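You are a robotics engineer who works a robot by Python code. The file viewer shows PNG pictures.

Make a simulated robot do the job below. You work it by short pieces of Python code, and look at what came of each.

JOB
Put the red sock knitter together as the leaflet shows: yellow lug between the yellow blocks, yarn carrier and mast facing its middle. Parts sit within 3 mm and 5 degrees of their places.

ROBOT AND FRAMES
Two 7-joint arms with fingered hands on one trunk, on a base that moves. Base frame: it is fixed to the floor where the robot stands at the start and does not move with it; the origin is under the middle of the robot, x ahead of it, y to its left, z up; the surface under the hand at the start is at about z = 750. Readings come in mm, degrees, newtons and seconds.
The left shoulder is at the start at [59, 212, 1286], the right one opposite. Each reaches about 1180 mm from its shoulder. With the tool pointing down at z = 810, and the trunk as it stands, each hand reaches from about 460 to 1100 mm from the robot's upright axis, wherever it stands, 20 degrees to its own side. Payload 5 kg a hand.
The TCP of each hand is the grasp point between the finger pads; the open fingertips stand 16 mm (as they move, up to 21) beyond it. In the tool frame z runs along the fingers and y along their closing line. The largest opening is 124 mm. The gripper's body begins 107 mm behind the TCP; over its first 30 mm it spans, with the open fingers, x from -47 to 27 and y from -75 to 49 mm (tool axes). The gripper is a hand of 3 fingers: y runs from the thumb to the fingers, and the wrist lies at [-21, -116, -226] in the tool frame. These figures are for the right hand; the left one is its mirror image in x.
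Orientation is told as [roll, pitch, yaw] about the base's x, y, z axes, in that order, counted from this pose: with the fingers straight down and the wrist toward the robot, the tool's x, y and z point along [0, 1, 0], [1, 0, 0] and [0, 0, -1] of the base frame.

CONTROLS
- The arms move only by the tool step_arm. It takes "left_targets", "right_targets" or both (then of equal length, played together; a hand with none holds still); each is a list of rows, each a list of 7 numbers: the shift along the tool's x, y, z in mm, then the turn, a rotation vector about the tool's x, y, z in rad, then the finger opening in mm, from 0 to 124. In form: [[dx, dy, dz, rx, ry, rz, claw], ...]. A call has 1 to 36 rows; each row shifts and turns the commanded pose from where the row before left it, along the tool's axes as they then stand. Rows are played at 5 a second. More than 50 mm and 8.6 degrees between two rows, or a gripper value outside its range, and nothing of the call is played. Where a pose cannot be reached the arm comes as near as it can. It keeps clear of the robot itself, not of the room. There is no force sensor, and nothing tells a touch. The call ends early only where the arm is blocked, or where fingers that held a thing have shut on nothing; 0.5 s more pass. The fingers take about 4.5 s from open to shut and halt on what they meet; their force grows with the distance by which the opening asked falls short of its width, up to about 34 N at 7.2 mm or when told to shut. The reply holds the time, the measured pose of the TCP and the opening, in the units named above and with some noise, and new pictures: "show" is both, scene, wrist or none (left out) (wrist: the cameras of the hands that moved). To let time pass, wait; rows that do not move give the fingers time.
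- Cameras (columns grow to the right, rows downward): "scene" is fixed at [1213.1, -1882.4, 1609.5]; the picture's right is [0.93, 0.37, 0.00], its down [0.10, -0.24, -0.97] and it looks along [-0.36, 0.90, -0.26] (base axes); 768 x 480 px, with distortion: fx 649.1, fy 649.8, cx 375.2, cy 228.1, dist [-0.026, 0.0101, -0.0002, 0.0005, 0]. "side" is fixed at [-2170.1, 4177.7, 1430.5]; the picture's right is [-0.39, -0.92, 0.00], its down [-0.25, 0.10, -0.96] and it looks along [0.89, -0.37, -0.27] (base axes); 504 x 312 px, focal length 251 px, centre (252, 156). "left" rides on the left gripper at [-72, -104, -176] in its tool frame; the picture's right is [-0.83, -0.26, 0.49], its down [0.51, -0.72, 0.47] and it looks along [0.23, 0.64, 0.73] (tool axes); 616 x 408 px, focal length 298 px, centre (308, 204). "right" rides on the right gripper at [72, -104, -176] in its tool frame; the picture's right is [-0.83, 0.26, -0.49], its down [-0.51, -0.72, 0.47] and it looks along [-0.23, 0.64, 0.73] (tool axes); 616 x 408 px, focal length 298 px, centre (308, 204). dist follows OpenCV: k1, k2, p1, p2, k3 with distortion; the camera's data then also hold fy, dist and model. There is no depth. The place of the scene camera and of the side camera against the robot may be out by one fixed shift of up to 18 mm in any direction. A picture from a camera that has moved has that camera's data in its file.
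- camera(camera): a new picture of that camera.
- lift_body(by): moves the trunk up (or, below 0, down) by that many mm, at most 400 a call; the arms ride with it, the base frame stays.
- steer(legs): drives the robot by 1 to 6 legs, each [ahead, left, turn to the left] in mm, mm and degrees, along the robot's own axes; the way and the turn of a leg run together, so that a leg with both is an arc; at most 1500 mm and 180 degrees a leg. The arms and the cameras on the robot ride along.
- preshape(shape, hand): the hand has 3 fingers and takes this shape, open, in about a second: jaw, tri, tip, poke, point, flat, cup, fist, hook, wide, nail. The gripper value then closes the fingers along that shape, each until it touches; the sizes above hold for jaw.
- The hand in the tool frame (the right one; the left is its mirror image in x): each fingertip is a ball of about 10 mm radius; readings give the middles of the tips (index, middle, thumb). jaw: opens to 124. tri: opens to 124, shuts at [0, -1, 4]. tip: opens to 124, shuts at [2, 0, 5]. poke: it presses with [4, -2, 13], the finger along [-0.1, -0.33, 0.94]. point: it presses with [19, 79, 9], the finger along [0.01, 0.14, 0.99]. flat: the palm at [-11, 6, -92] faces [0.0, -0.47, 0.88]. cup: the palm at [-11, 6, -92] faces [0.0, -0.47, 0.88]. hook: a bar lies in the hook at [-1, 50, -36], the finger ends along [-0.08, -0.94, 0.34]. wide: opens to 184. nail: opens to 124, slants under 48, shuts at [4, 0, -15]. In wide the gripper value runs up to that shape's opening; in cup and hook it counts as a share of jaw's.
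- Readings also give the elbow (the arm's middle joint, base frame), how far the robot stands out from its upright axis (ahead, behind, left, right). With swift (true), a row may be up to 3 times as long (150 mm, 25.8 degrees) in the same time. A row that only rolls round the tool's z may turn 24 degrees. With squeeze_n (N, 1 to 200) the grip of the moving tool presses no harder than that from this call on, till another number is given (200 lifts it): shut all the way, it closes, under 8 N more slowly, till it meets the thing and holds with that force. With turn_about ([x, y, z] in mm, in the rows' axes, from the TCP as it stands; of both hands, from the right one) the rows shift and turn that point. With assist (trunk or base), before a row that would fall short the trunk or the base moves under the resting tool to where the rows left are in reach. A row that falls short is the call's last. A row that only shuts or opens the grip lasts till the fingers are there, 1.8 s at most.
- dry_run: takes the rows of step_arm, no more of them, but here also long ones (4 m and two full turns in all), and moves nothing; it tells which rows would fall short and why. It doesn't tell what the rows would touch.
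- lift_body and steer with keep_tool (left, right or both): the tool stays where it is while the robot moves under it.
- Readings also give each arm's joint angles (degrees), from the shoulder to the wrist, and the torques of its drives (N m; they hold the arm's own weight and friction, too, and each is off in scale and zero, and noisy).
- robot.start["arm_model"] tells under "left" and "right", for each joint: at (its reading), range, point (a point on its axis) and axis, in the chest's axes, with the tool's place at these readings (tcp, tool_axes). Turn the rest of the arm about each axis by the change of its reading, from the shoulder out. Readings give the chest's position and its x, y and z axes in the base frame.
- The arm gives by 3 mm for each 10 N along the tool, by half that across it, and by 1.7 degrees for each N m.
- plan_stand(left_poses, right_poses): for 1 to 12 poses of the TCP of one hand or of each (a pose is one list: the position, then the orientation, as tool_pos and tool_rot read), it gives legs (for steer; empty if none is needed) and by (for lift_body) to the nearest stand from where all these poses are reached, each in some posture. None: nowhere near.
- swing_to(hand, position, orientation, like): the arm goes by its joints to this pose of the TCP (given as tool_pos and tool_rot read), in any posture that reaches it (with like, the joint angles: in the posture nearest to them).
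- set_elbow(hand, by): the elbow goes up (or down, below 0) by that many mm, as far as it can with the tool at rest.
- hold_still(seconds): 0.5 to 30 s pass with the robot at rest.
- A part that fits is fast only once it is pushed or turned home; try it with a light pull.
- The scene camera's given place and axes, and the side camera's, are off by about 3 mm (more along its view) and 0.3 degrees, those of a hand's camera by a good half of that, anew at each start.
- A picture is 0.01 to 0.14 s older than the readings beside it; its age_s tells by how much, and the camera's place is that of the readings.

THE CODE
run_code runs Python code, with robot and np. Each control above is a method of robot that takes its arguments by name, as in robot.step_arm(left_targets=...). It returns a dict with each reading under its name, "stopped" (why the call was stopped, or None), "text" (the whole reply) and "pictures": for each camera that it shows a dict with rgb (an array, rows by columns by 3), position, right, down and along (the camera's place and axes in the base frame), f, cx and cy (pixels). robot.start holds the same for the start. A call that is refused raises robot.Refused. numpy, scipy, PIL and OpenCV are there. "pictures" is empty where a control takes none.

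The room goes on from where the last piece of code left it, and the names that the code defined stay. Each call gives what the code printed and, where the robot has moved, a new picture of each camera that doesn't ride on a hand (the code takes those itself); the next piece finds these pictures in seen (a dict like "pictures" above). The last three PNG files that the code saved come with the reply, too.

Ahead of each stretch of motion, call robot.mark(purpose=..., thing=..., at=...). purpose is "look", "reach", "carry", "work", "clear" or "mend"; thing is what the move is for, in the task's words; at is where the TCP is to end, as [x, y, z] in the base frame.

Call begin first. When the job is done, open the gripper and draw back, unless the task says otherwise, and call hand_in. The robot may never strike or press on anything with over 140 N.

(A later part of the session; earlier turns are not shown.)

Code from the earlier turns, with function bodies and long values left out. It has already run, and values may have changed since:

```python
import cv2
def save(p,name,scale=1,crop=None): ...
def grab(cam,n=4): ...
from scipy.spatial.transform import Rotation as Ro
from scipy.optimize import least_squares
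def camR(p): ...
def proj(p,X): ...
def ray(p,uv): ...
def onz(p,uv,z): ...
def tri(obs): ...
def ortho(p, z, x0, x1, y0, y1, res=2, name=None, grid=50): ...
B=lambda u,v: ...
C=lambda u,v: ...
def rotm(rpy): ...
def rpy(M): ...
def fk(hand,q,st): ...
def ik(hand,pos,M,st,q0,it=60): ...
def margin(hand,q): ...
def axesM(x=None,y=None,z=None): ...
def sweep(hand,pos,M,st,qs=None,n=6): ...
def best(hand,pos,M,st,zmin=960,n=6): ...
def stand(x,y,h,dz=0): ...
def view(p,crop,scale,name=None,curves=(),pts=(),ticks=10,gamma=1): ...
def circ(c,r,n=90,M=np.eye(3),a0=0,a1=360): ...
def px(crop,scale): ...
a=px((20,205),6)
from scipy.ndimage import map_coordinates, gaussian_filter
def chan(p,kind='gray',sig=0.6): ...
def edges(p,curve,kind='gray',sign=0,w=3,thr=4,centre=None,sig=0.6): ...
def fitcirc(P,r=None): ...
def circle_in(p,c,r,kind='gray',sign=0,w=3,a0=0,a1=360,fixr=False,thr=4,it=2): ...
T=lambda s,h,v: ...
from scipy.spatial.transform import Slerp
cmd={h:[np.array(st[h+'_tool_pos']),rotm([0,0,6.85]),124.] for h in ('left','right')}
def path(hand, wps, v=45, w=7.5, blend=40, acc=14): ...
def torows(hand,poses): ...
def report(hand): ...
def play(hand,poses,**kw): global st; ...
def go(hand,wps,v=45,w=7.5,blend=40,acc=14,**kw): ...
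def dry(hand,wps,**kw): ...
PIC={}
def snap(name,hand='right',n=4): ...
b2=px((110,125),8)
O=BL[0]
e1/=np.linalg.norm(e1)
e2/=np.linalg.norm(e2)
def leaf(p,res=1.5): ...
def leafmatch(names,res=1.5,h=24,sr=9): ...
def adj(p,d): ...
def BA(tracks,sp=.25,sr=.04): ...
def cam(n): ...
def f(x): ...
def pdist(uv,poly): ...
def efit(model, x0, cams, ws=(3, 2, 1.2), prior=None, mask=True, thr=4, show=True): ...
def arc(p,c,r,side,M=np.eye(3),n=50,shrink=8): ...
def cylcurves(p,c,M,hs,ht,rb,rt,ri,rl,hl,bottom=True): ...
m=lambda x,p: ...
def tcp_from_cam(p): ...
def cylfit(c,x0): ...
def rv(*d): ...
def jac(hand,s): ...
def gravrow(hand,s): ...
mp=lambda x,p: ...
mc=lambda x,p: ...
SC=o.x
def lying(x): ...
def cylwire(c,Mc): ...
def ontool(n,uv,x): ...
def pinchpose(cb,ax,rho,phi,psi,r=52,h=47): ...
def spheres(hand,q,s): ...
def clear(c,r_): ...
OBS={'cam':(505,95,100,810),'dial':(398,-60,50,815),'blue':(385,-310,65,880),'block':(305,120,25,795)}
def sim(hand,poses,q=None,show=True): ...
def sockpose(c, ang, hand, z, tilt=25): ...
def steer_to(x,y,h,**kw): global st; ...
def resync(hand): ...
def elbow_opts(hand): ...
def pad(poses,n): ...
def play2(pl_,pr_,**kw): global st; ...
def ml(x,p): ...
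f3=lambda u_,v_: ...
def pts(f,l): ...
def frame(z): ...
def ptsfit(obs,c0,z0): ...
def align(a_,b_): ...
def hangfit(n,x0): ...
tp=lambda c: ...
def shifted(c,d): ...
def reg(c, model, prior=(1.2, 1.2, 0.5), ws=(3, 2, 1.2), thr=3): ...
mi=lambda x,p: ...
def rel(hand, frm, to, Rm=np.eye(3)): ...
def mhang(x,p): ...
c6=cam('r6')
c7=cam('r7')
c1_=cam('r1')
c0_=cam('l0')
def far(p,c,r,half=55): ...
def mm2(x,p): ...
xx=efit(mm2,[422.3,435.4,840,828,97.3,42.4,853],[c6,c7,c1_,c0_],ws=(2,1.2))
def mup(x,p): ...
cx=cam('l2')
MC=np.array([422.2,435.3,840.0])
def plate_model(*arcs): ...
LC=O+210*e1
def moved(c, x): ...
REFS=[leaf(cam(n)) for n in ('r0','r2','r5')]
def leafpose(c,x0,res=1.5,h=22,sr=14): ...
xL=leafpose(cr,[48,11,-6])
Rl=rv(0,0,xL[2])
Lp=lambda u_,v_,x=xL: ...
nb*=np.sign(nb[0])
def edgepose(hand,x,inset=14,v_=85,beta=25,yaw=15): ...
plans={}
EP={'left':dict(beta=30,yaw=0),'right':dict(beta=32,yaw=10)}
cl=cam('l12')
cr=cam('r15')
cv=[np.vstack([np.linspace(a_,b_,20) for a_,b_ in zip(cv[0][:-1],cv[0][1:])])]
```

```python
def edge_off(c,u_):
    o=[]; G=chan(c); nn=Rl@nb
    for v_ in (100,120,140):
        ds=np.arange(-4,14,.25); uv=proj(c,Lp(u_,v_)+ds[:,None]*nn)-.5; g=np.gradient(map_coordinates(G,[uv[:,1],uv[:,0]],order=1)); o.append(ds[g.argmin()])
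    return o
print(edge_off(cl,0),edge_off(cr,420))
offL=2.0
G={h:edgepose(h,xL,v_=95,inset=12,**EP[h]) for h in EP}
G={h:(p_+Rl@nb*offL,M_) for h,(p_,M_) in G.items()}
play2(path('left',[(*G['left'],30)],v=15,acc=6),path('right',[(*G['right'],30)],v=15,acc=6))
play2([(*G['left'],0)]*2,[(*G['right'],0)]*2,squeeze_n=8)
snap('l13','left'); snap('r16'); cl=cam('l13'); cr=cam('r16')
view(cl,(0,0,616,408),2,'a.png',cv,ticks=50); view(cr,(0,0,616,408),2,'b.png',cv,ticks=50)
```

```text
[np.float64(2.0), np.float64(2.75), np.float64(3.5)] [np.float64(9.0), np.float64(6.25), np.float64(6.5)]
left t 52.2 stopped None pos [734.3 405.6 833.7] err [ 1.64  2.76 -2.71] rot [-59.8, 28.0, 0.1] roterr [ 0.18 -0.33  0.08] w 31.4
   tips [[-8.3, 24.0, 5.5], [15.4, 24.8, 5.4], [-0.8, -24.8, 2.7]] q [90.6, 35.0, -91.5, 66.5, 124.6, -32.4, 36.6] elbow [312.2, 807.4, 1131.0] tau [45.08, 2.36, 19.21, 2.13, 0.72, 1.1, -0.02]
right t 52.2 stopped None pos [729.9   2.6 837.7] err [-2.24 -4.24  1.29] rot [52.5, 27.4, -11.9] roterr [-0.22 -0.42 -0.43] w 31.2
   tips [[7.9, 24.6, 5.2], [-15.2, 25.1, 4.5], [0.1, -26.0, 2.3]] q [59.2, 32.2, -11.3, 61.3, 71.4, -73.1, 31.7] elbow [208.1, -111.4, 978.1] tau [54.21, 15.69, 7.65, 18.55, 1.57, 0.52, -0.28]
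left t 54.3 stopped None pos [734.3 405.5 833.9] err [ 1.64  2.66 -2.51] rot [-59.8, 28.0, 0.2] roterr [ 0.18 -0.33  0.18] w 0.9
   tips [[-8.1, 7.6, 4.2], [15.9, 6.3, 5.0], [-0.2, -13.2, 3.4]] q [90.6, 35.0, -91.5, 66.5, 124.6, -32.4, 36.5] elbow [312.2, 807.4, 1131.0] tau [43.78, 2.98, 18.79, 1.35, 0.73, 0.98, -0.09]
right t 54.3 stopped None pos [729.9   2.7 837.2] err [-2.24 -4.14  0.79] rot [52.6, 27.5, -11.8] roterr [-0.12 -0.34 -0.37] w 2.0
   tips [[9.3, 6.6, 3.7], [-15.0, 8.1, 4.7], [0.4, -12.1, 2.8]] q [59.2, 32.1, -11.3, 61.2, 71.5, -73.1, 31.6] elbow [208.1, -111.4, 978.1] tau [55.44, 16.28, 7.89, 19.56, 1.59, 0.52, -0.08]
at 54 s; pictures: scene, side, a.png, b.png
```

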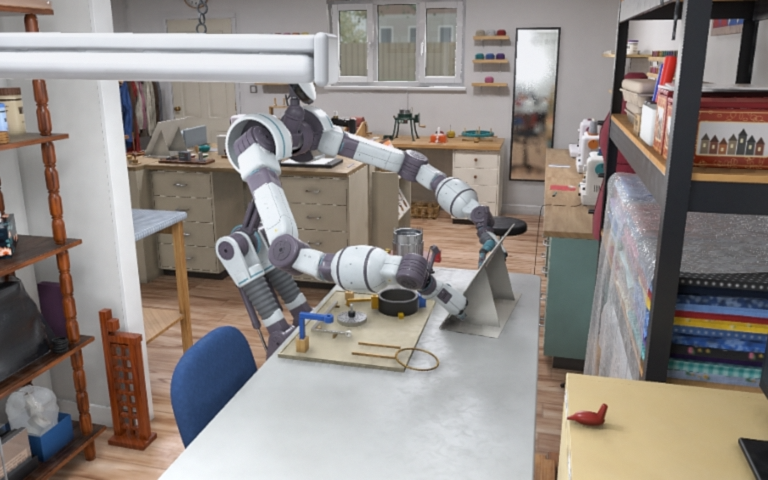

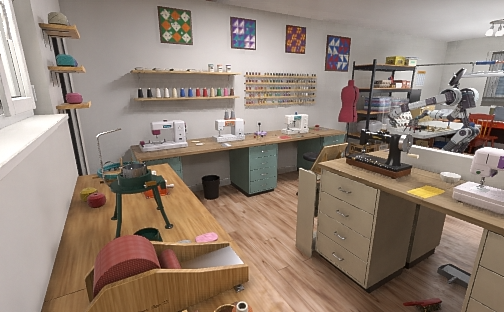

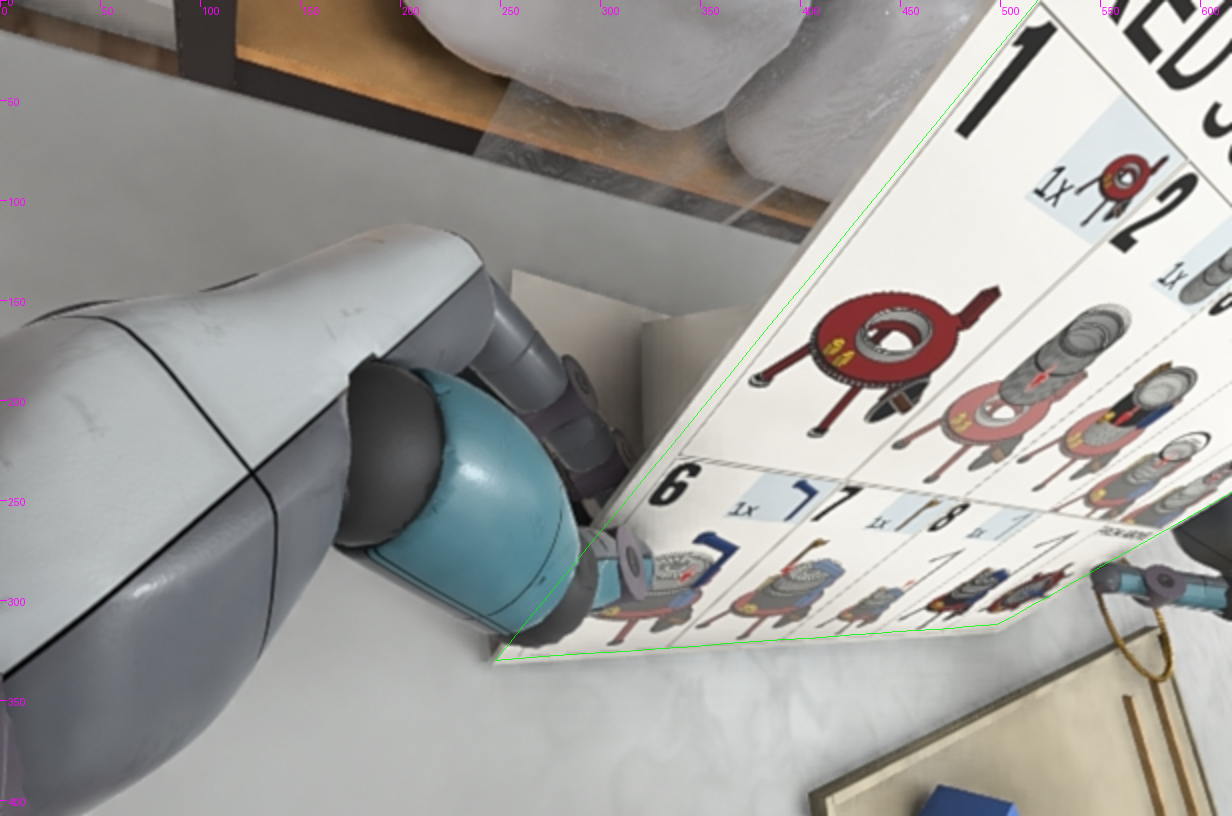

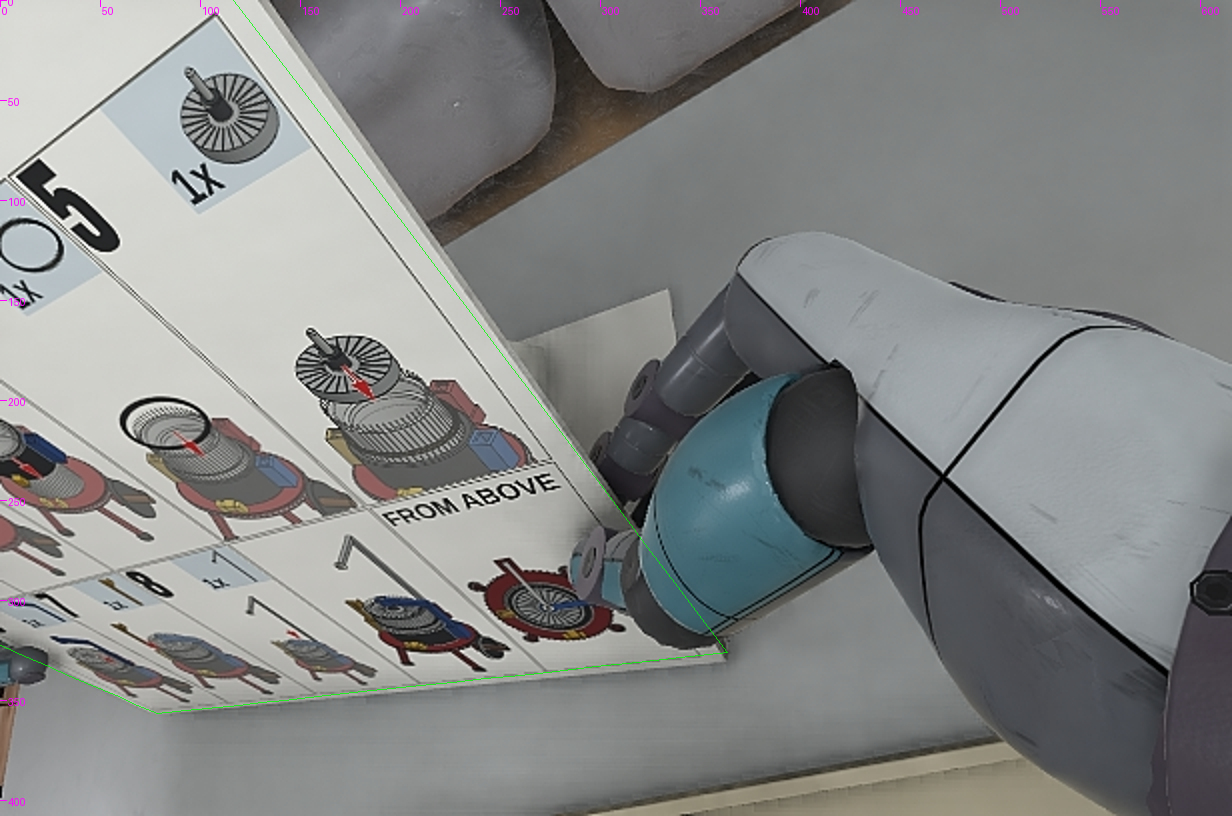

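```python
xT=np.array([3,1,-.3]); ts=np.array([.05,.15,.3,.5,.7,.85,.95,1]); PP={}
for h in EP:
    PP[h]=[]
    for t in ts:
        x=xL+(xT-xL)*t; p_,M_=edgepose(h,x,v_=95,inset=12,**EP[h]); PP[h].append((p_+rv(0,0,x[2])@nb*offL+[0,0,2.5*(t<1)],M_,0))
play2(PP['left'],PP['right'])
robot.mark(purpose='clear',thing='leaflet',at=(cmd['left'][0]+[-30,60,190]).tolist())
play2([(*cmd['left'][:2],26)],[(*cmd['right'][:2],26)],squeeze_n=200)
LF=[Lp(0,0,xT),Lp(420,0,xT)]
for h,s in (('left',1),('right',-1)):
    pre_=edgepose(h,xT,inset=-35,v_=135,**EP[h])[0]
    plans[h]=[(pre_,None,30),(pre_+[-45,s*10,130],None,46)]; sim(h,path(h,plans[h]))
play2(path('left',plans['left'],v=35,acc=10),path('right',plans['right'],v=35,acc=10))
snap('l14','left'); snap('r17'); print(leafpose(cam('r17'),xT))
view(cam('r17'),(0,0,616,408),2,'b.png',ticks=50)
```

```text
left t 56.4 stopped None pos [664.3 398.9 835.1] err [ 0.33  2.23 -1.31] rot [-60.1, 28.2, 7.2] roterr [-0.07 -0.14  0.26] w 0.2
   tips [[-8.1, 7.6, 4.2], [15.9, 6.3, 5.0], [-0.2, -13.2, 3.4]] q [100.0, 41.9, -109.9, 86.2, 112.4, -12.7, 62.4] elbow [297.3, 857.0, 1189.6] tau [40.7, 0.58, 20.16, 1.08, 0.35, 1.54, 0.05]
right t 56.4 stopped None pos [711.5   1.5 836.2] err [-0.61 -2.1  -0.21] rot [52.6, 27.7, -4.6] roterr [-0.06 -0.16 -0.23] w 1.8
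   tips [[8.8, 5.7, 3.4], [-15.0, 8.1, 4.7], [0.7, -12.6, 3.6]] q [60.5, 32.6, -11.8, 58.9, 74.5, -77.8, 24.6] elbow [213.0, -112.3, 984.1] tau [52.6, 15.04, 7.13, 18.88, 1.5, 0.06, -0.28]
left t 58.1 stopped None pos [664.3 398.6 835. ] err [ 0.33  1.93 -1.41] rot [-60.1, 28.3, 7.2] roterr [-0.08 -0.04  0.26] w 24.7
   tips [[-7.9, 22.2, 4.6], [16.6, 23.0, 5.2], [-0.6, -24.0, 3.6]] q [100.0, 41.8, -109.9, 86.1, 112.4, -12.8, 62.3] elbow [296.7, 855.7, 1190.9] tau [40.98, 1.58, 19.81, 1.12, 0.19, 1.6, -0.01]
right t 58.1 stopped None pos [711.4   0.5 836.5] err [-0.71 -3.1   0.09] rot [52.5, 27.8, -4.7] roterr [-0.14 -0.05 -0.28] w 26.5
   tips [[9.0, 21.6, 4.1], [-15.4, 23.0, 5.0], [-0.1, -24.0, 4.5]] q [60.5, 32.6, -11.9, 59.0, 74.4, -77.8, 24.7] elbow [213.0, -112.3, 984.1] tau [55.1, 16.29, 6.95, 19.22, 1.52, 0.34, -0.15]
q [ 115.94   54.15 -112.23  101.31  109.09  -21.69   72.29] margin 35 elbow [ 237.99  931.43 1290.17] wrist [ 548.44  652.93 1140.4 ]
   {('tips', 'leaflet'): (-19, 0)}
q [ 64.88  40.16  -8.9   68.98  78.36 -89.25  34.32] margin 26 elbow [ 210.79 -164.91 1036.69] wrist [ 629.02 -239.01 1162.63]
   {('tips', 'leaflet'): (-19, 0)}
left t 60.3 stopped None pos [ 631.5  456.  1002.4] err [ 1.15  0.59 -0.17] rot [-60.0, 28.2, 7.3] roterr [ 0.02 -0.13  0.32] w 43.9
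   tips [[-9.1, 32.5, 5.1], [14.3, 33.2, 5.4], [-0.1, -34.5, 3.9]] q [116.1, 54.0, -112.4, 101.2, 108.5, -21.4, 73.0] elbow [241.1, 934.4, 1287.2] tau [36.4, -3.32, 21.39, -0.64, 0.34, 1.57, 0.01]
right t 60.3 stopped None pos [ 688.3  -53.7 1005. ] err [-1.62 -2.75  2.43] rot [52.4, 27.8, -4.7] roterr [-0.23 -0.04 -0.24] w 44.6
   tips [[8.2, 32.2, 4.6], [-15.1, 32.7, 4.7], [-0.5, -34.0, 2.9]] q [64.7, 40.1, -8.2, 69.4, 77.8, -89.6, 34.7] elbow [210.0, -163.4, 1035.3] tau [53.5, 18.58, 9.31, 16.97, 1.62, 0.5, -0.17]
leaflet shift [ 3.5   1.05 -0.97] 267 1.229737414155181
[ 3.5   1.05 -0.97]
at 60 s; pictures: scene, side, b.png
```

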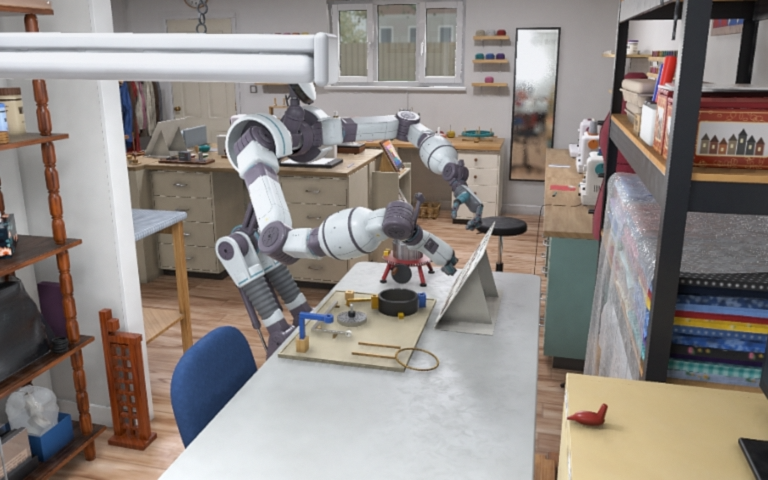

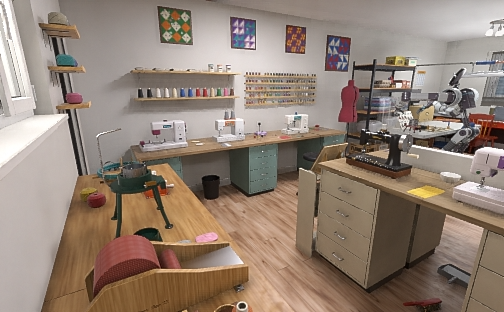

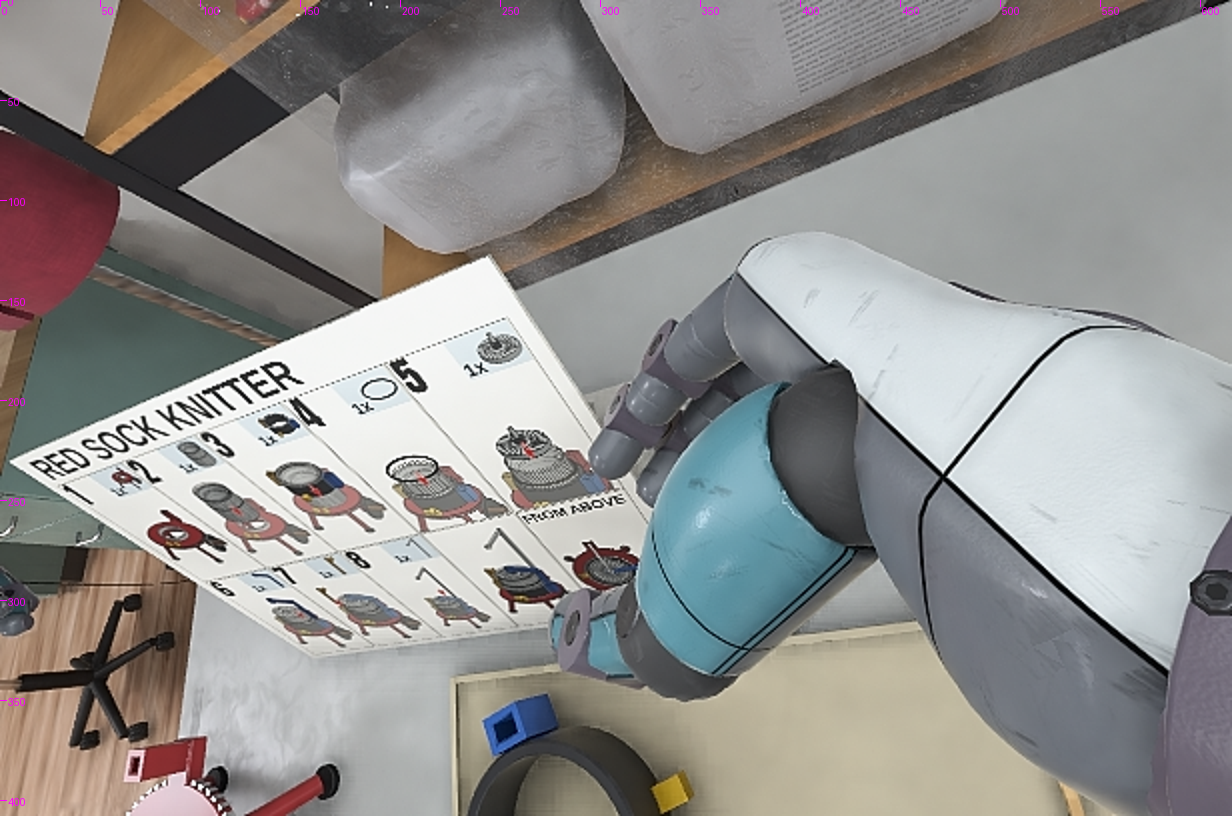

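```python
def seg(a_,b_,n=8,m=.15): return np.array(a_,float)+(np.array(b_,float)-np.array(a_,float))*np.linspace(m,1-m,n)[:,None]
def rect(c,M,x0,x1,hw,z,kind,sign,sides=(0,1,2,3),yc=0):
    P_=[np.array(c)+M@np.array(v) for v in [(x0,yc-hw,z),(x1,yc-hw,z),(x1,yc+hw,z),(x0,yc+hw,z)]]; ce=np.mean(P_,0)
    return [(seg(P_[i],P_[(i+1)%4]),kind,sign,ce) for i in sides]
c7=cam('r7'); c2=cam('r2'); c3=cam('r3'); cl6=cam('l6')
view(c7,(100,265,285,408),8,'a.png'); view(c3,(105,45,300,205),7.5,'b.png')
view(cam('r16'),(20,170,320,345),5,'c.png')
```

```text
at 60 s; pictures: a.png, b.png, c.png
```

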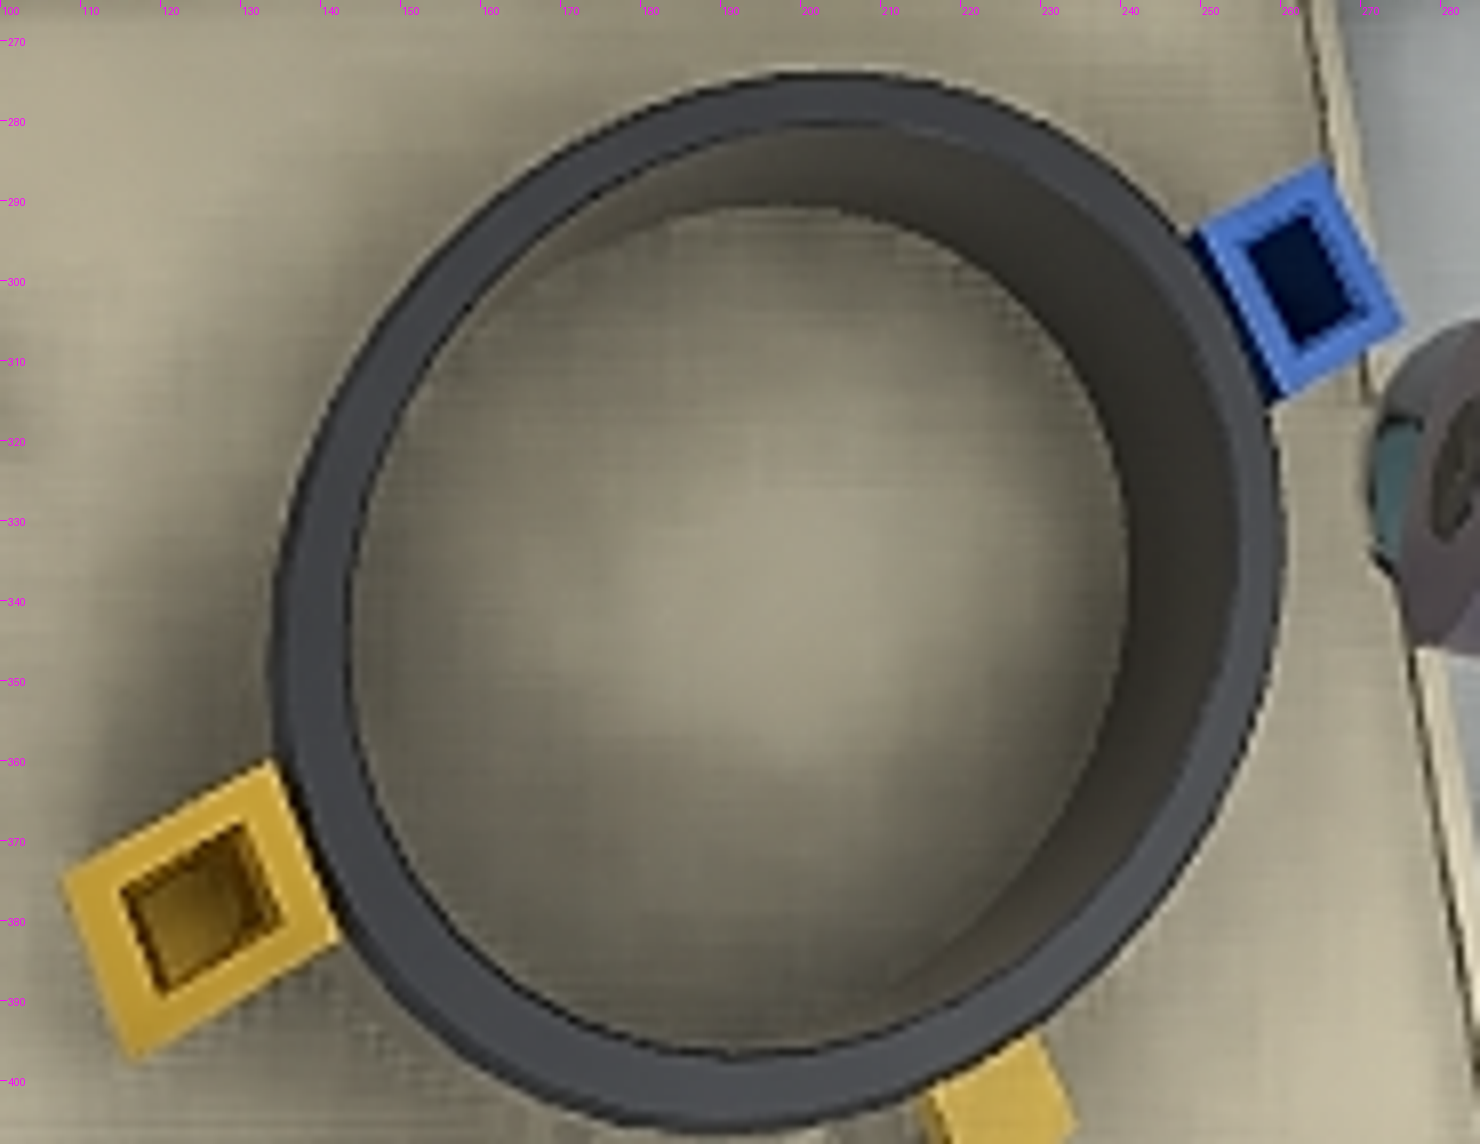

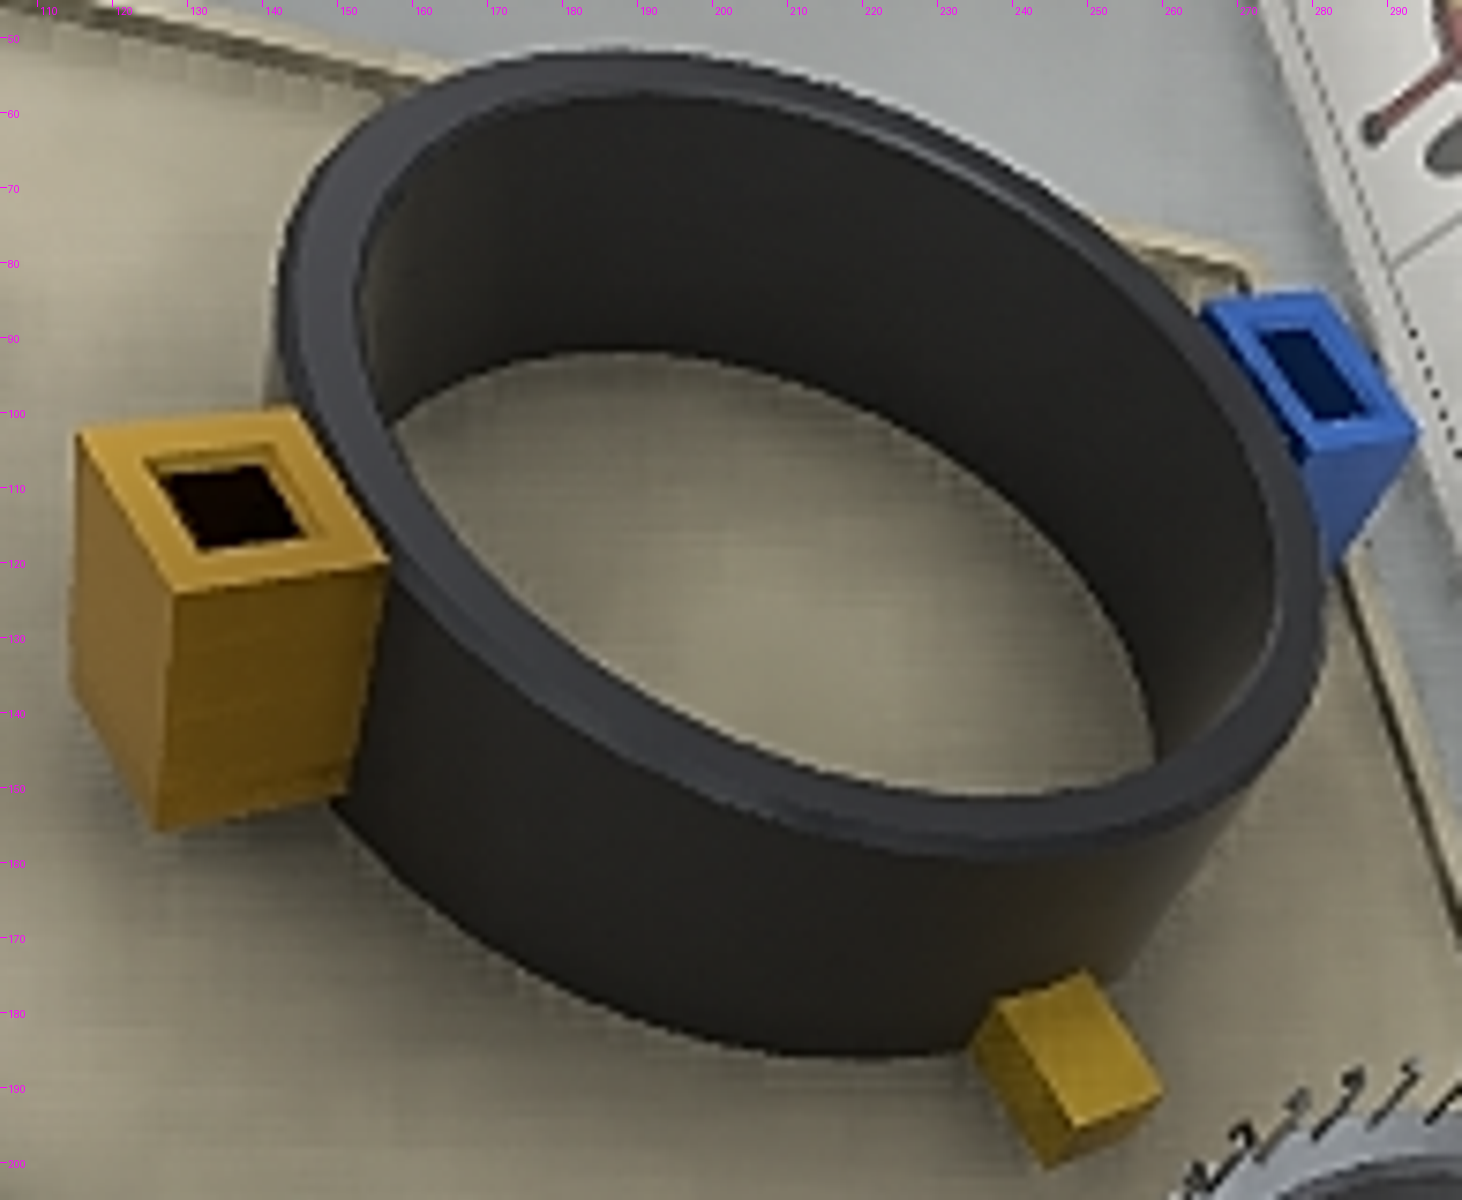

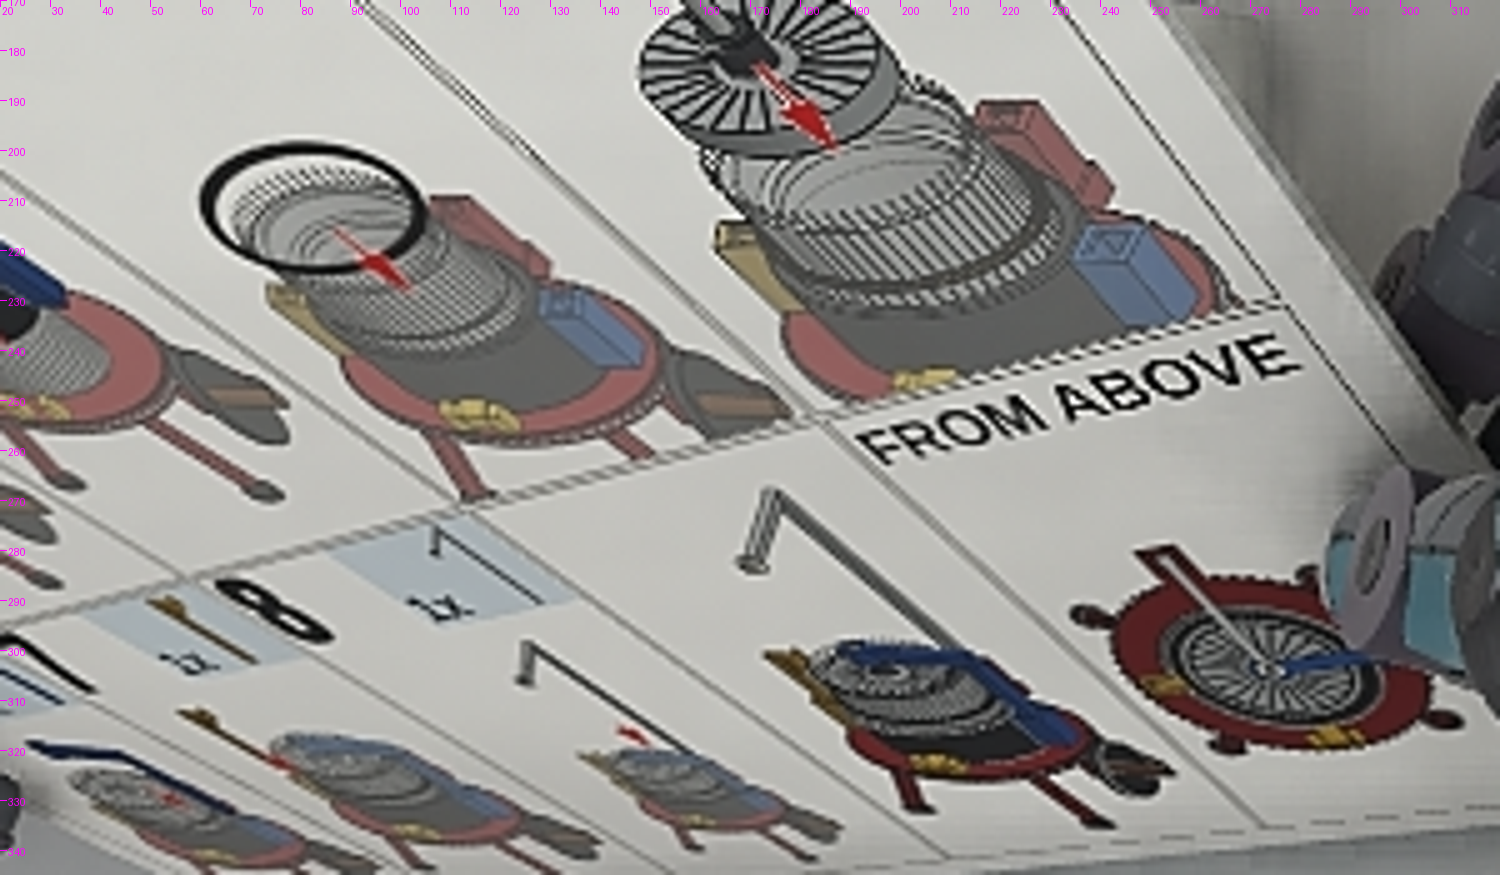

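```python
g7=px((100,265),8); g3=px((105,45),7.5)
def ringcurves(x,p): return [(far(p,x[:3]+[0,0,x[3]],x[4],60),'gray',1,x[:3]+[0,0,x[3]]),(far(p,x[:3],x[5],50),'gray',-1,x[:3]),(arc(p,x[:3],x[4],'near'),'gray',1,x[:3]),(arc(p,x[:3]+[0,0,x[3]],x[5],'near',shrink=25),'gray',-1,x[:3]+[0,0,x[3]])]
RG=efit(ringcurves,[505,95,758,48,69.6,61],[c2,c3,c7,cam('r5')])
cor={'brass':[[(c7,g7(272,759)),(c3,g3(295,408)),(c2,b2(292,512))],[(c7,g7(60,878)),(c3,g3(78,431)),(c2,b2(125,565))],[(c7,g7(134,1062)),(c3,g3(176,594)),(c2,b2(203,703))],[(c7,g7(341,937)),(c3,g3(391,562)),(c2,b2(371,646))]],
'blue':[[(c7,g7(1200,227)),(c3,g3(1205,298)),(c2,b2(1075,268))],[(c7,g7(1322,161)),(c3,g3(1322,289)),(c2,b2(1183,238))],[(c7,g7(1407,327)),(c3,g3(1420,431)),(c2,b2(1272,363))],[(c7,g7(1285,402)),(c3,g3(1307,449)),(c2,b2(1160,402))]],
'lug':[[(c3,g3(1164,1090)),(c2,b2(1030,981)),(c7,g7(1079,1126))],[(c3,g3(1077,1128)),(c2,b2(948,1021))],[(c3,g3(1045,1170)),(c2,b2(925,1048))]],
'brassfoot':[[(c3,g3(157,832)),(c2,b2(183,831))]],
'brasshole':[[(c7,g7(245,820)),(c3,g3(276,441))],[(c7,g7(118,891)),(c3,g3(141,456))],[(c7,g7(163,1000)),(c3,g3(198,552))],[(c7,g7(288,926)),(c3,g3(331,534))]]}
Rr=rv(0,0,27.3)
for k,l in cor.items():
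    for o_ in l:
        X,e=tri(o_); print(k,Rr.T@(X-RG[:3]),np.abs(e).max())
s7=px((85,100),7); Rm_=rv(0,0,6.2); c6=cam('r6')
for uv in [(133,430),(266,433),(133,576),(272,578)]: print('block foot',Rm_.T@(onz(c6,s7(*uv),840)-MC))
for uv in [(133,312),(266,320),(133,372),(272,380),(133,470),(272,476),(133,522),(278,526)]: print('block top@12',Rm_.T@(onz(c6,s7(*uv),852)-MC))
for uv in [a(372,1113),a(441,1140),a(550,1180),a(615,1207)]: print('r1 top',Rm_.T@(onz(cam('r1'),uv,852)-MC))
P={'Rb0':('right',*sockpose([505,95],27,'right',795,15)),'Rb1':('right',*sockpose([505,95],-84,'right',795,30)),'Lb1':('left',*sockpose([505,95],-84,'left',795,30)),
'Rb2':('right',*sockpose([422,435],-84,'right',1000,30)),'Lb2':('left',*sockpose([422,435],-84,'left',1000,30)),'Rb3':('right',*sockpose([422,435],-84,'right',875,30)),'Lb3':('left',*sockpose([422,435],-84,'left',875,30)),
'ring':('right',[660,-290,775],rotm([0,0,90]))}
print(list(P))
for sh in [(-129,346,0),(-218,243,7),(-250,250,7),(-250,300,0),(-280,260,5)]:
    s2=stand(*sh); o=[]
    for k,(h,p,M) in P.items():
        ss=[s_ for s_ in sweep(h,p,M,s2,n=8) if s_[2][2]>960 and s_[1][5]<0]; o.append(round(max(s_[0] for s_ in ss)) if ss else None)
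    print(sh,o)
```

```text
fit [504.64  93.58 760.3   47.58  70.15  60.14] +- [0.04 0.1  0.15 0.14 0.07 0.06]
    [(33, 0.13, 0.28), (41, -0.31, 0.31), (35, 0.14, 0.14), (51, 0.2, 0.21)]
    [(35, 0.06, 0.1), (41, 0.1, 0.13), (39, -0.37, 0.39), (51, 0.02, 0.09)]
    [(24, 0.4, 0.7), (38, -0.41, 0.46), (18, 0.68, 0.73), (48, -0.18, 0.47)]
    [(33, 0.07, 0.11), (41, -0.08, 0.09), (36, -0.27, 0.33), (51, 0.01, 0.06)]
brass [-69.76  10.88  50.53] 0.82
brass [-92.48  10.41  50.63] 0.45
brass [-92.28 -12.16  50.46] 0.7
brass [-69.8  -12.16  50.72] 0.64
blue [68.87 14.13 51.54] 1.04
blue [93.65 14.02 51.51] 0.87
blue [ 93.22 -16.28  52.18] 1.14
blue [ 68.13 -16.26  51.75] 1.27
lug [  6.67 -91.28  14.21] 0.85
lug [ -6.56 -89.69   8.75] 0.07
lug [ -7.39 -89.93  -2.63] 0.0
brassfoot [-91.53 -10.16   4.33] 0.18
brasshole [-74.22   5.56  51.07] 0.38
brasshole [-88.08   5.65  50.77] 0.58
brasshole [-87.96  -7.86  50.79] 0.91
brasshole [-74.25  -7.95  51.03] 0.64
block foot [-93.91   7.55   0.  ]
block foot [-75.64   8.53   0.  ]
block foot [-94.34 -19.56   0.  ]
block foot [-75.82 -19.25   0.  ]
block top@12 [-93.79  22.01  12.  ]
block top@12 [-75.73  22.72  12.  ]
block top@12 [-93.97  10.5   12.  ]
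block top@12 [-75.32  10.92  12.  ]
block top@12 [-94.26  -7.67  12.  ]
block top@12 [-76.    -7.47  12.  ]
block top@12 [-94.41 -17.01  12.  ]
block top@12 [-75.54 -16.71  12.  ]
r1 top [-75.66  19.08  12.  ]
r1 top [-75.76   8.38  12.  ]
r1 top [-75.64  -8.69  12.  ]
r1 top [-75.91 -19.35  12.  ]
['Rb0', 'Rb1', 'Lb1', 'Rb2', 'Lb2', 'Rb3', 'Lb3', 'ring']
(-129, 346, 0) [33, 41, 35, 9, 3, 15, 10, None]
(-218, 243, 7) [29, 44, 45, 21, 22, 27, 28, None]
(-250, 250, 7) [24, 49, 47, 25, 26, 31, 32, None]
(-250, 300, 0) [None, 56, 48, 27, 21, 33, 27, None]
(-280, 260, 5) [None, 56, 47, 30, 29, 36, 35, None]
at 60 s; pictures: none, as the robot has not moved
```

```python
robot.mark(purpose='reach',thing='cam ring',at=[578,133,795])
steer_to(-232,246,7)
st=robot.preshape(shape='tip',hand='right'); print(st['right_fingertips'],st['right_width'])
cmd['right'][2]=124.
resync('left'); resync('right')
gR,MR=sockpose([504.7,94],27.3,'right',795,15); gR=gR-rv(0,0,27.3)@[2,0,0]
wl=[(gR+[-8,-20,130],MR,60),(gR+[3,2,55],MR,52)]
q=sim('right',path('right',wl)); q=sim('right',[(gR,MR,50)],q); dry('right',wl+[(gR,MR)])
```

```text
None [-231.7, 250.0, 7.2] [-190.3, 256.8, 1293.3]
[[0.3, 71.1, 3.3], [-12.6, -4.4, -54.2], [1.0, -70.9, 1.8]] 119.7
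left [ 509.53  444.56 1002.38] [-60.04  28.08  13.93] [508.4, 444.8, 1002.4]
right [ 624.58  -52.59 1003.43] [52.59 27.63  2.03] [623.2, -53.0, 1004.2]
q [  81.46   19.27  -38.38   44.04   77.85 -109.99  -88.16] margin 5 elbow [ 273.57  -38.2  1072.14] wrist [ 703.82   66.92 1062.36]
   {('tips', 'cam'): (18, 21)}
q [  80.32   17.74  -39.65   38.38   76.25 -106.33  -93.25] margin 9 elbow [ 270.49  -25.56 1061.68] wrist [ 700.75   64.93 1007.39]
   {('tips', 'table'): (23, 0), ('tips', 'cam'): (-22, 0), ('knuck', 'cam'): (9, 0), ('thumb', 'cam'): (25, 0), ('collar', 'leaflet'): (41, 0), ('wrist', 'leaflet'): (27, 0)}
23 every row is in reach
right fingertips at the last pose, as now bent (base frame): [[544.0, 193.0, 792.0], [603.0, 139.0, 844.0], [610.0, 66.0, 793.0]]
at 63 s; pictures: scene, side
```

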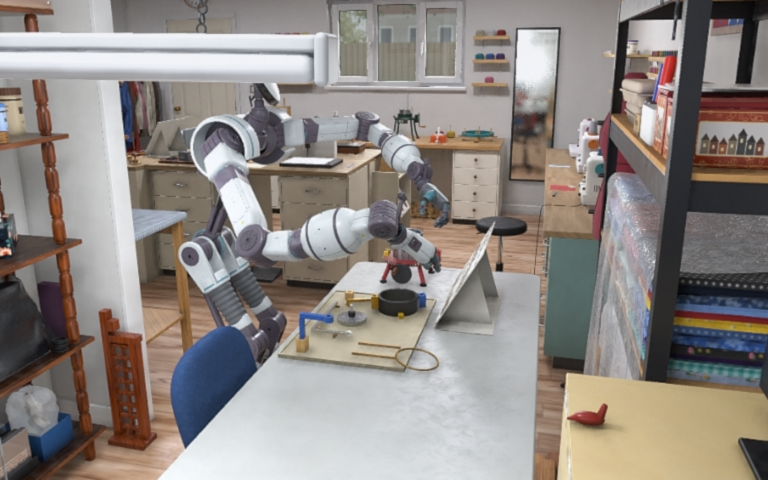

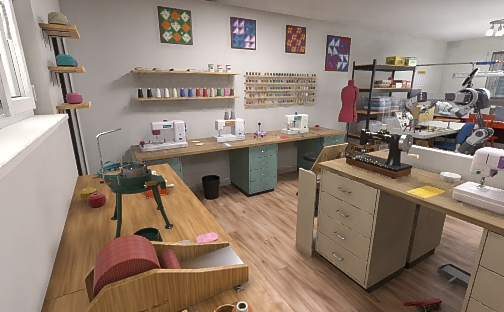

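```python
def sockpose(c,ang,hand,z,tilt=25,rho=82):
    e=np.array([np.cos(np.radians(ang)),np.sin(np.radians(ang)),0]); out=e if hand=='right' else -e; t=np.radians(tilt)
    M=axesM(y=np.cross([0,0,1],e),z=-np.sin(t)*out-np.cos(t)*np.array([0,0,1]))
    return np.array([c[0],c[1],z])+out*rho-M@[1 if hand=='right' else -1,0,4], M
gR,MR=sockpose([504.7,94],27.3,'right',793,7)
wl=[(gR+[-5,-20,110],MR,60),(gR+[2,1,50],MR,54)]
q=sim('right',path('right',wl)); go('right',wl)
snap('r18'); cr=cam('r18')
def ringmodel(x,p,parts=('rim','blue','brass')):
    c=np.array(x[:3]); M=(rv(x[4],x[5],0) if len(x)>4 else np.eye(3))@rv(0,0,x[3]); t=c+M@[0,0,48.3]; o=[]
    d=M.T@(p['position']-c); az=np.degrees(np.arctan2(d[1],d[0]))
    if 'rim' in parts: o+=[(circ(t,69.8,40,M,az+120,az+240),'gray',1,t),(circ(t,60.6,40,M,az-45,az+45),'gray',-1,t),(circ(c+M@[0,0,1.5],60.6,30,M,az+130,az+230),'gray',-1,c)]
    if 'blue' in parts: o+=rect(c,M,68.7,93.4,15.1,52,'blue',-1)+rect(c,M,73.6,88.6,10.1,52,'b',1)
    if 'brass' in parts: o+=rect(c,M,-92.4,-69.8,11.4,52,'gray',0)+rect(c,M,-88,-74.2,6.8,52,'yellow',1)
    return o
xr=efit(ringmodel,[504.7,94,759,27.3],[cr],ws=(4,3,2,1.2),prior=np.array([3,3,.2,2]))
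view(cr,(0,100,420,408),3.5,'a.png',[m_[0] for m_ in ringmodel(xr,cr)],ticks=50,pts=T(st,'right',st['right_fingertips']))
print(tcp_from_cam(PIC['r18'])[0]-cmd['right'][0])
```

```text
q [  76.43   22.08  -33.86   54.05   76.79 -106.3   -88.77] margin 9 elbow [ 250.79  -65.6  1043.41] wrist [ 677.     52.7  1068.15]
   {('tips', 'cam'): (15, 21)}
right t 68.2 stopped None pos [580.3 131.4 847.2] err [-0.58 -1.89  0.35] rot [7.4, -0.1, 117.1] roterr [-0.09  0.4  -0.2 ] w 54.8
   tips [[0.4, 37.1, 4.6], [-13.0, -4.0, -57.1], [-0.1, -37.8, 2.7]] q [78.7, 24.7, -41.7, 53.7, 83.9, -102.9, -88.0] elbow [257.7, -83.2, 1059.9] tau [63.71, 5.44, 8.59, 14.79, 1.35, -0.67, 0.21]
fit [503.71  94.65 759.    27.35] +- [0.17 0.16 0.2  0.78]
    [0, (1, 0.01, 0.01), 0, 0, 0, 0, 0, 0, 0, 0, 0, 0, (8, 0.0, 0.0), 0, 0, 0, 0, 0, 0]
[-0.63 -1.11 -2.46]
at 68 s; pictures: scene, side, a.png
```

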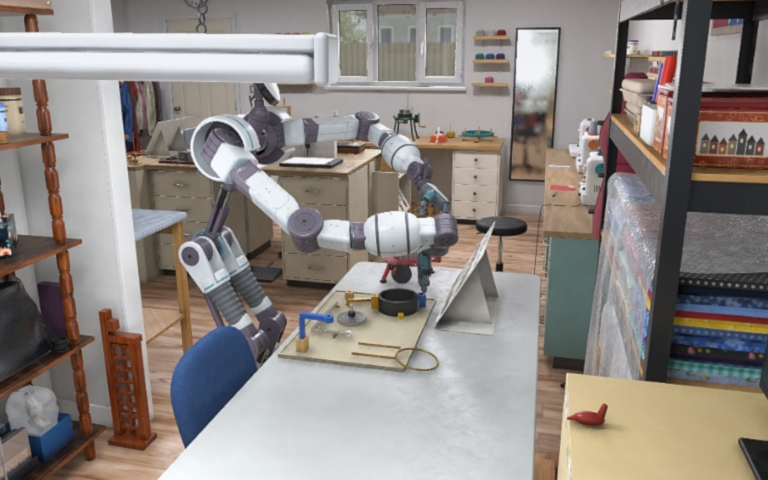

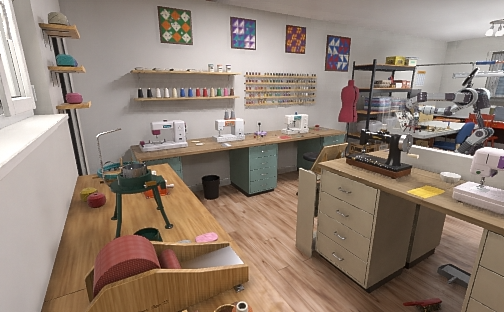

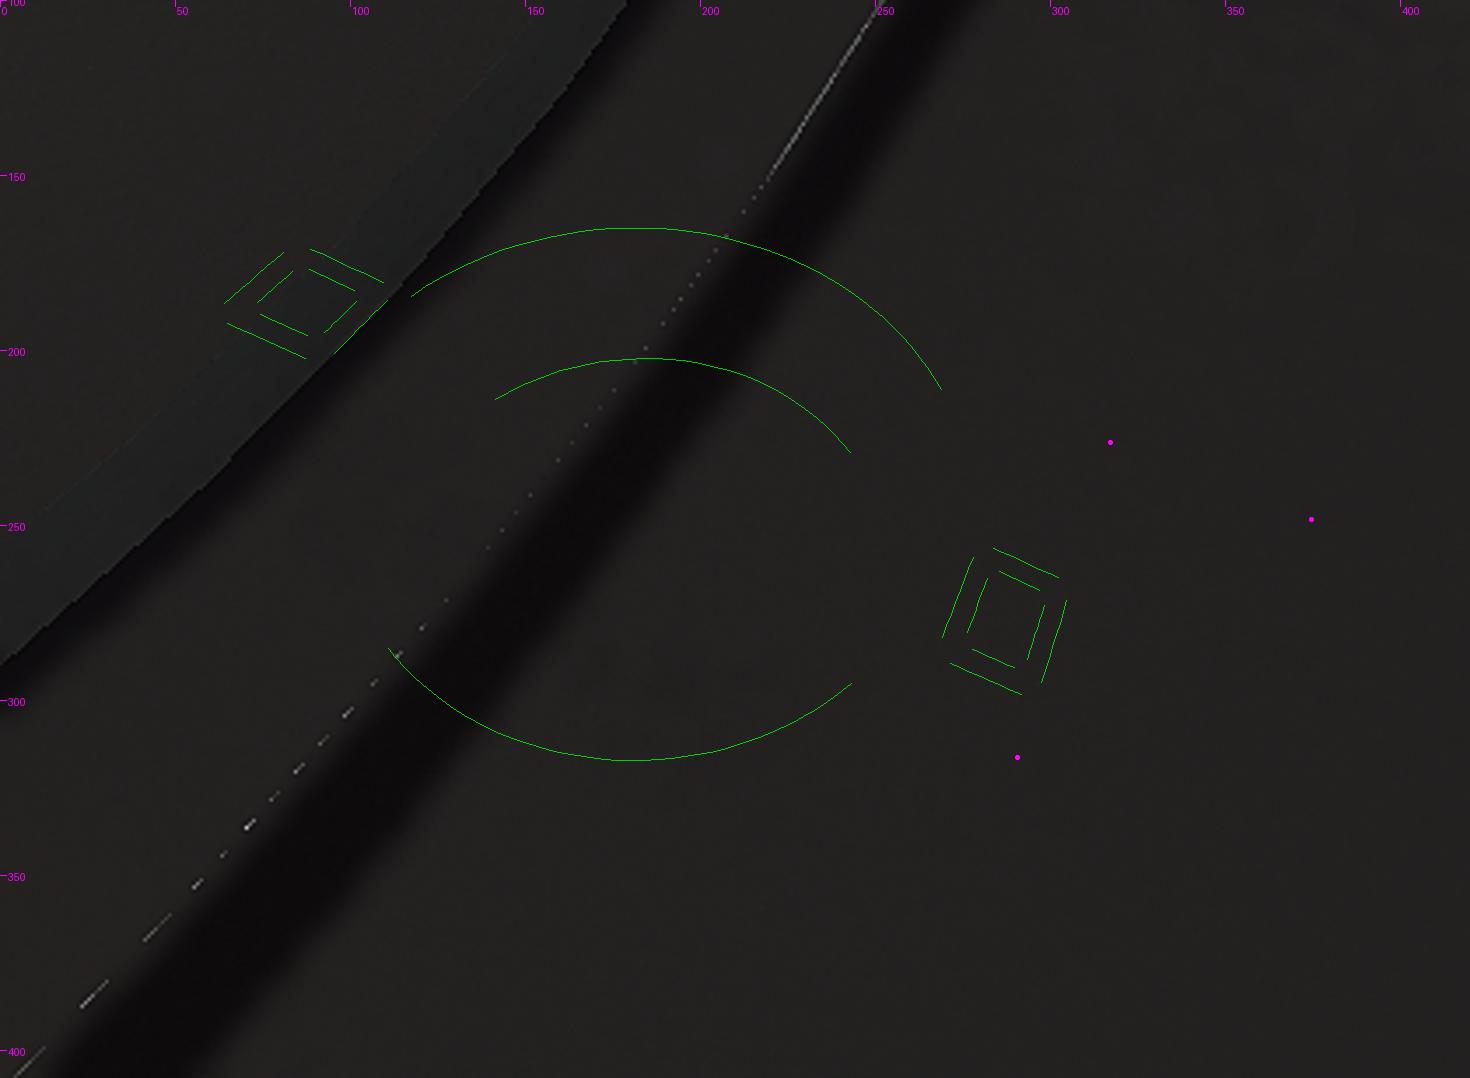

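```python
snap('l15','left'); cl=cam('l15'); sc=adj(grab('scene',6),SC)
x0=[504.7,94,759,27.3]
for n in ('r7','r9','r14','l11'): efit(ringmodel,x0,[cam(n)],ws=(4,3,2,1.2),prior=np.array([3,3,.1,2]))
cvr=[m_[0] for m_ in ringmodel(x0,cl)]
view(cl,(0,0,616,408),2,'a.png',cvr,ticks=50,pts=T(st,'right',st['right_fingertips']))
view(sc,(365,250,455,325),14,'b.png',cvr,pts=T(st,'right',st['right_fingertips']))
```

```text
fit [505.69  92.37 759.04  27.01] +- [0.04 0.05 0.09 0.04]
    [(25, -0.1, 0.1), (41, 0.01, 0.1), (31, 0.1, 0.1), (8, -0.17, 0.17), (8, -0.81, 0.81), (8, -0.19, 0.19), (8, 0.66, 0.66), (8, 0.63, 0.63), (8, 0.49, 0.49), (8, 0.72, 0.72), (4, 1.06, 1.06), (8, -0.1, 0.1), (8, -0.2, 0.2), (8, -0.11, 0.11), (8, -0.45, 0.45), (8, 0.11, 0.15), (7, 0.39, 0.39), (8, 0.09, 0.15), (8, 0.1, 0.1)]
fit [504.71  91.92 759.05  27.06] +- [0.04 0.05 0.09 0.05]
    [(25, -0.22, 0.22), (41, 0.02, 0.1), (31, 0.09, 0.09), (8, -0.31, 0.31), (7, -1.01, 1.01), (8, -0.19, 0.19), (8, 0.67, 0.67), (7, 0.79, 0.79), (8, 0.59, 0.59), (8, 0.66, 0.66), 0, (8, -0.07, 0.07), (8, -0.16, 0.16), (8, -0.04, 0.07), (8, -0.44, 0.44), (1, 1.03, 1.03), (3, 0.29, 0.29), (6, -0.03, 0.05), (8, 0.02, 0.09)]
fit [505.37  93.4  759.03  27.17] +- [0.01 0.04 0.09 0.04]
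    [(25, -0.11, 0.11), (41, 0.02, 0.1), (31, 0.09, 0.09), (8, -0.2, 0.2), (8, -0.81, 0.81), (8, -0.2, 0.2), (8, 0.66, 0.66), (8, 0.7, 0.7), (8, 0.54, 0.54), (8, 0.8, 0.8), (7, 1.11, 1.11), (8, -0.07, 0.07), (8, -0.21, 0.21), (8, -0.13, 0.13), (8, -0.43, 0.43), (1, 1.03, 1.03), (8, 0.28, 0.28), (8, 0.12, 0.17), (8, 0.12, 0.12)]
fit [506.43  93.01 758.96  27.55] +- [0.13 0.14 0.1  0.11]
    [(41, 0.03, 0.08), (38, 0.65, 0.65), (31, 0.11, 0.12), (8, -0.05, 0.05), 0, (5, -0.55, 0.55), (7, 0.64, 0.64), (8, 0.85, 0.85), (3, -0.64, 0.64), (7, 0.25, 0.25), 0, (8, 0.01, 0.05), (6, -1.08, 1.08), (8, -0.91, 0.91), (8, 0.13, 0.13), 0, 0, 0, 0]
at 68 s; pictures: a.png, b.png
```

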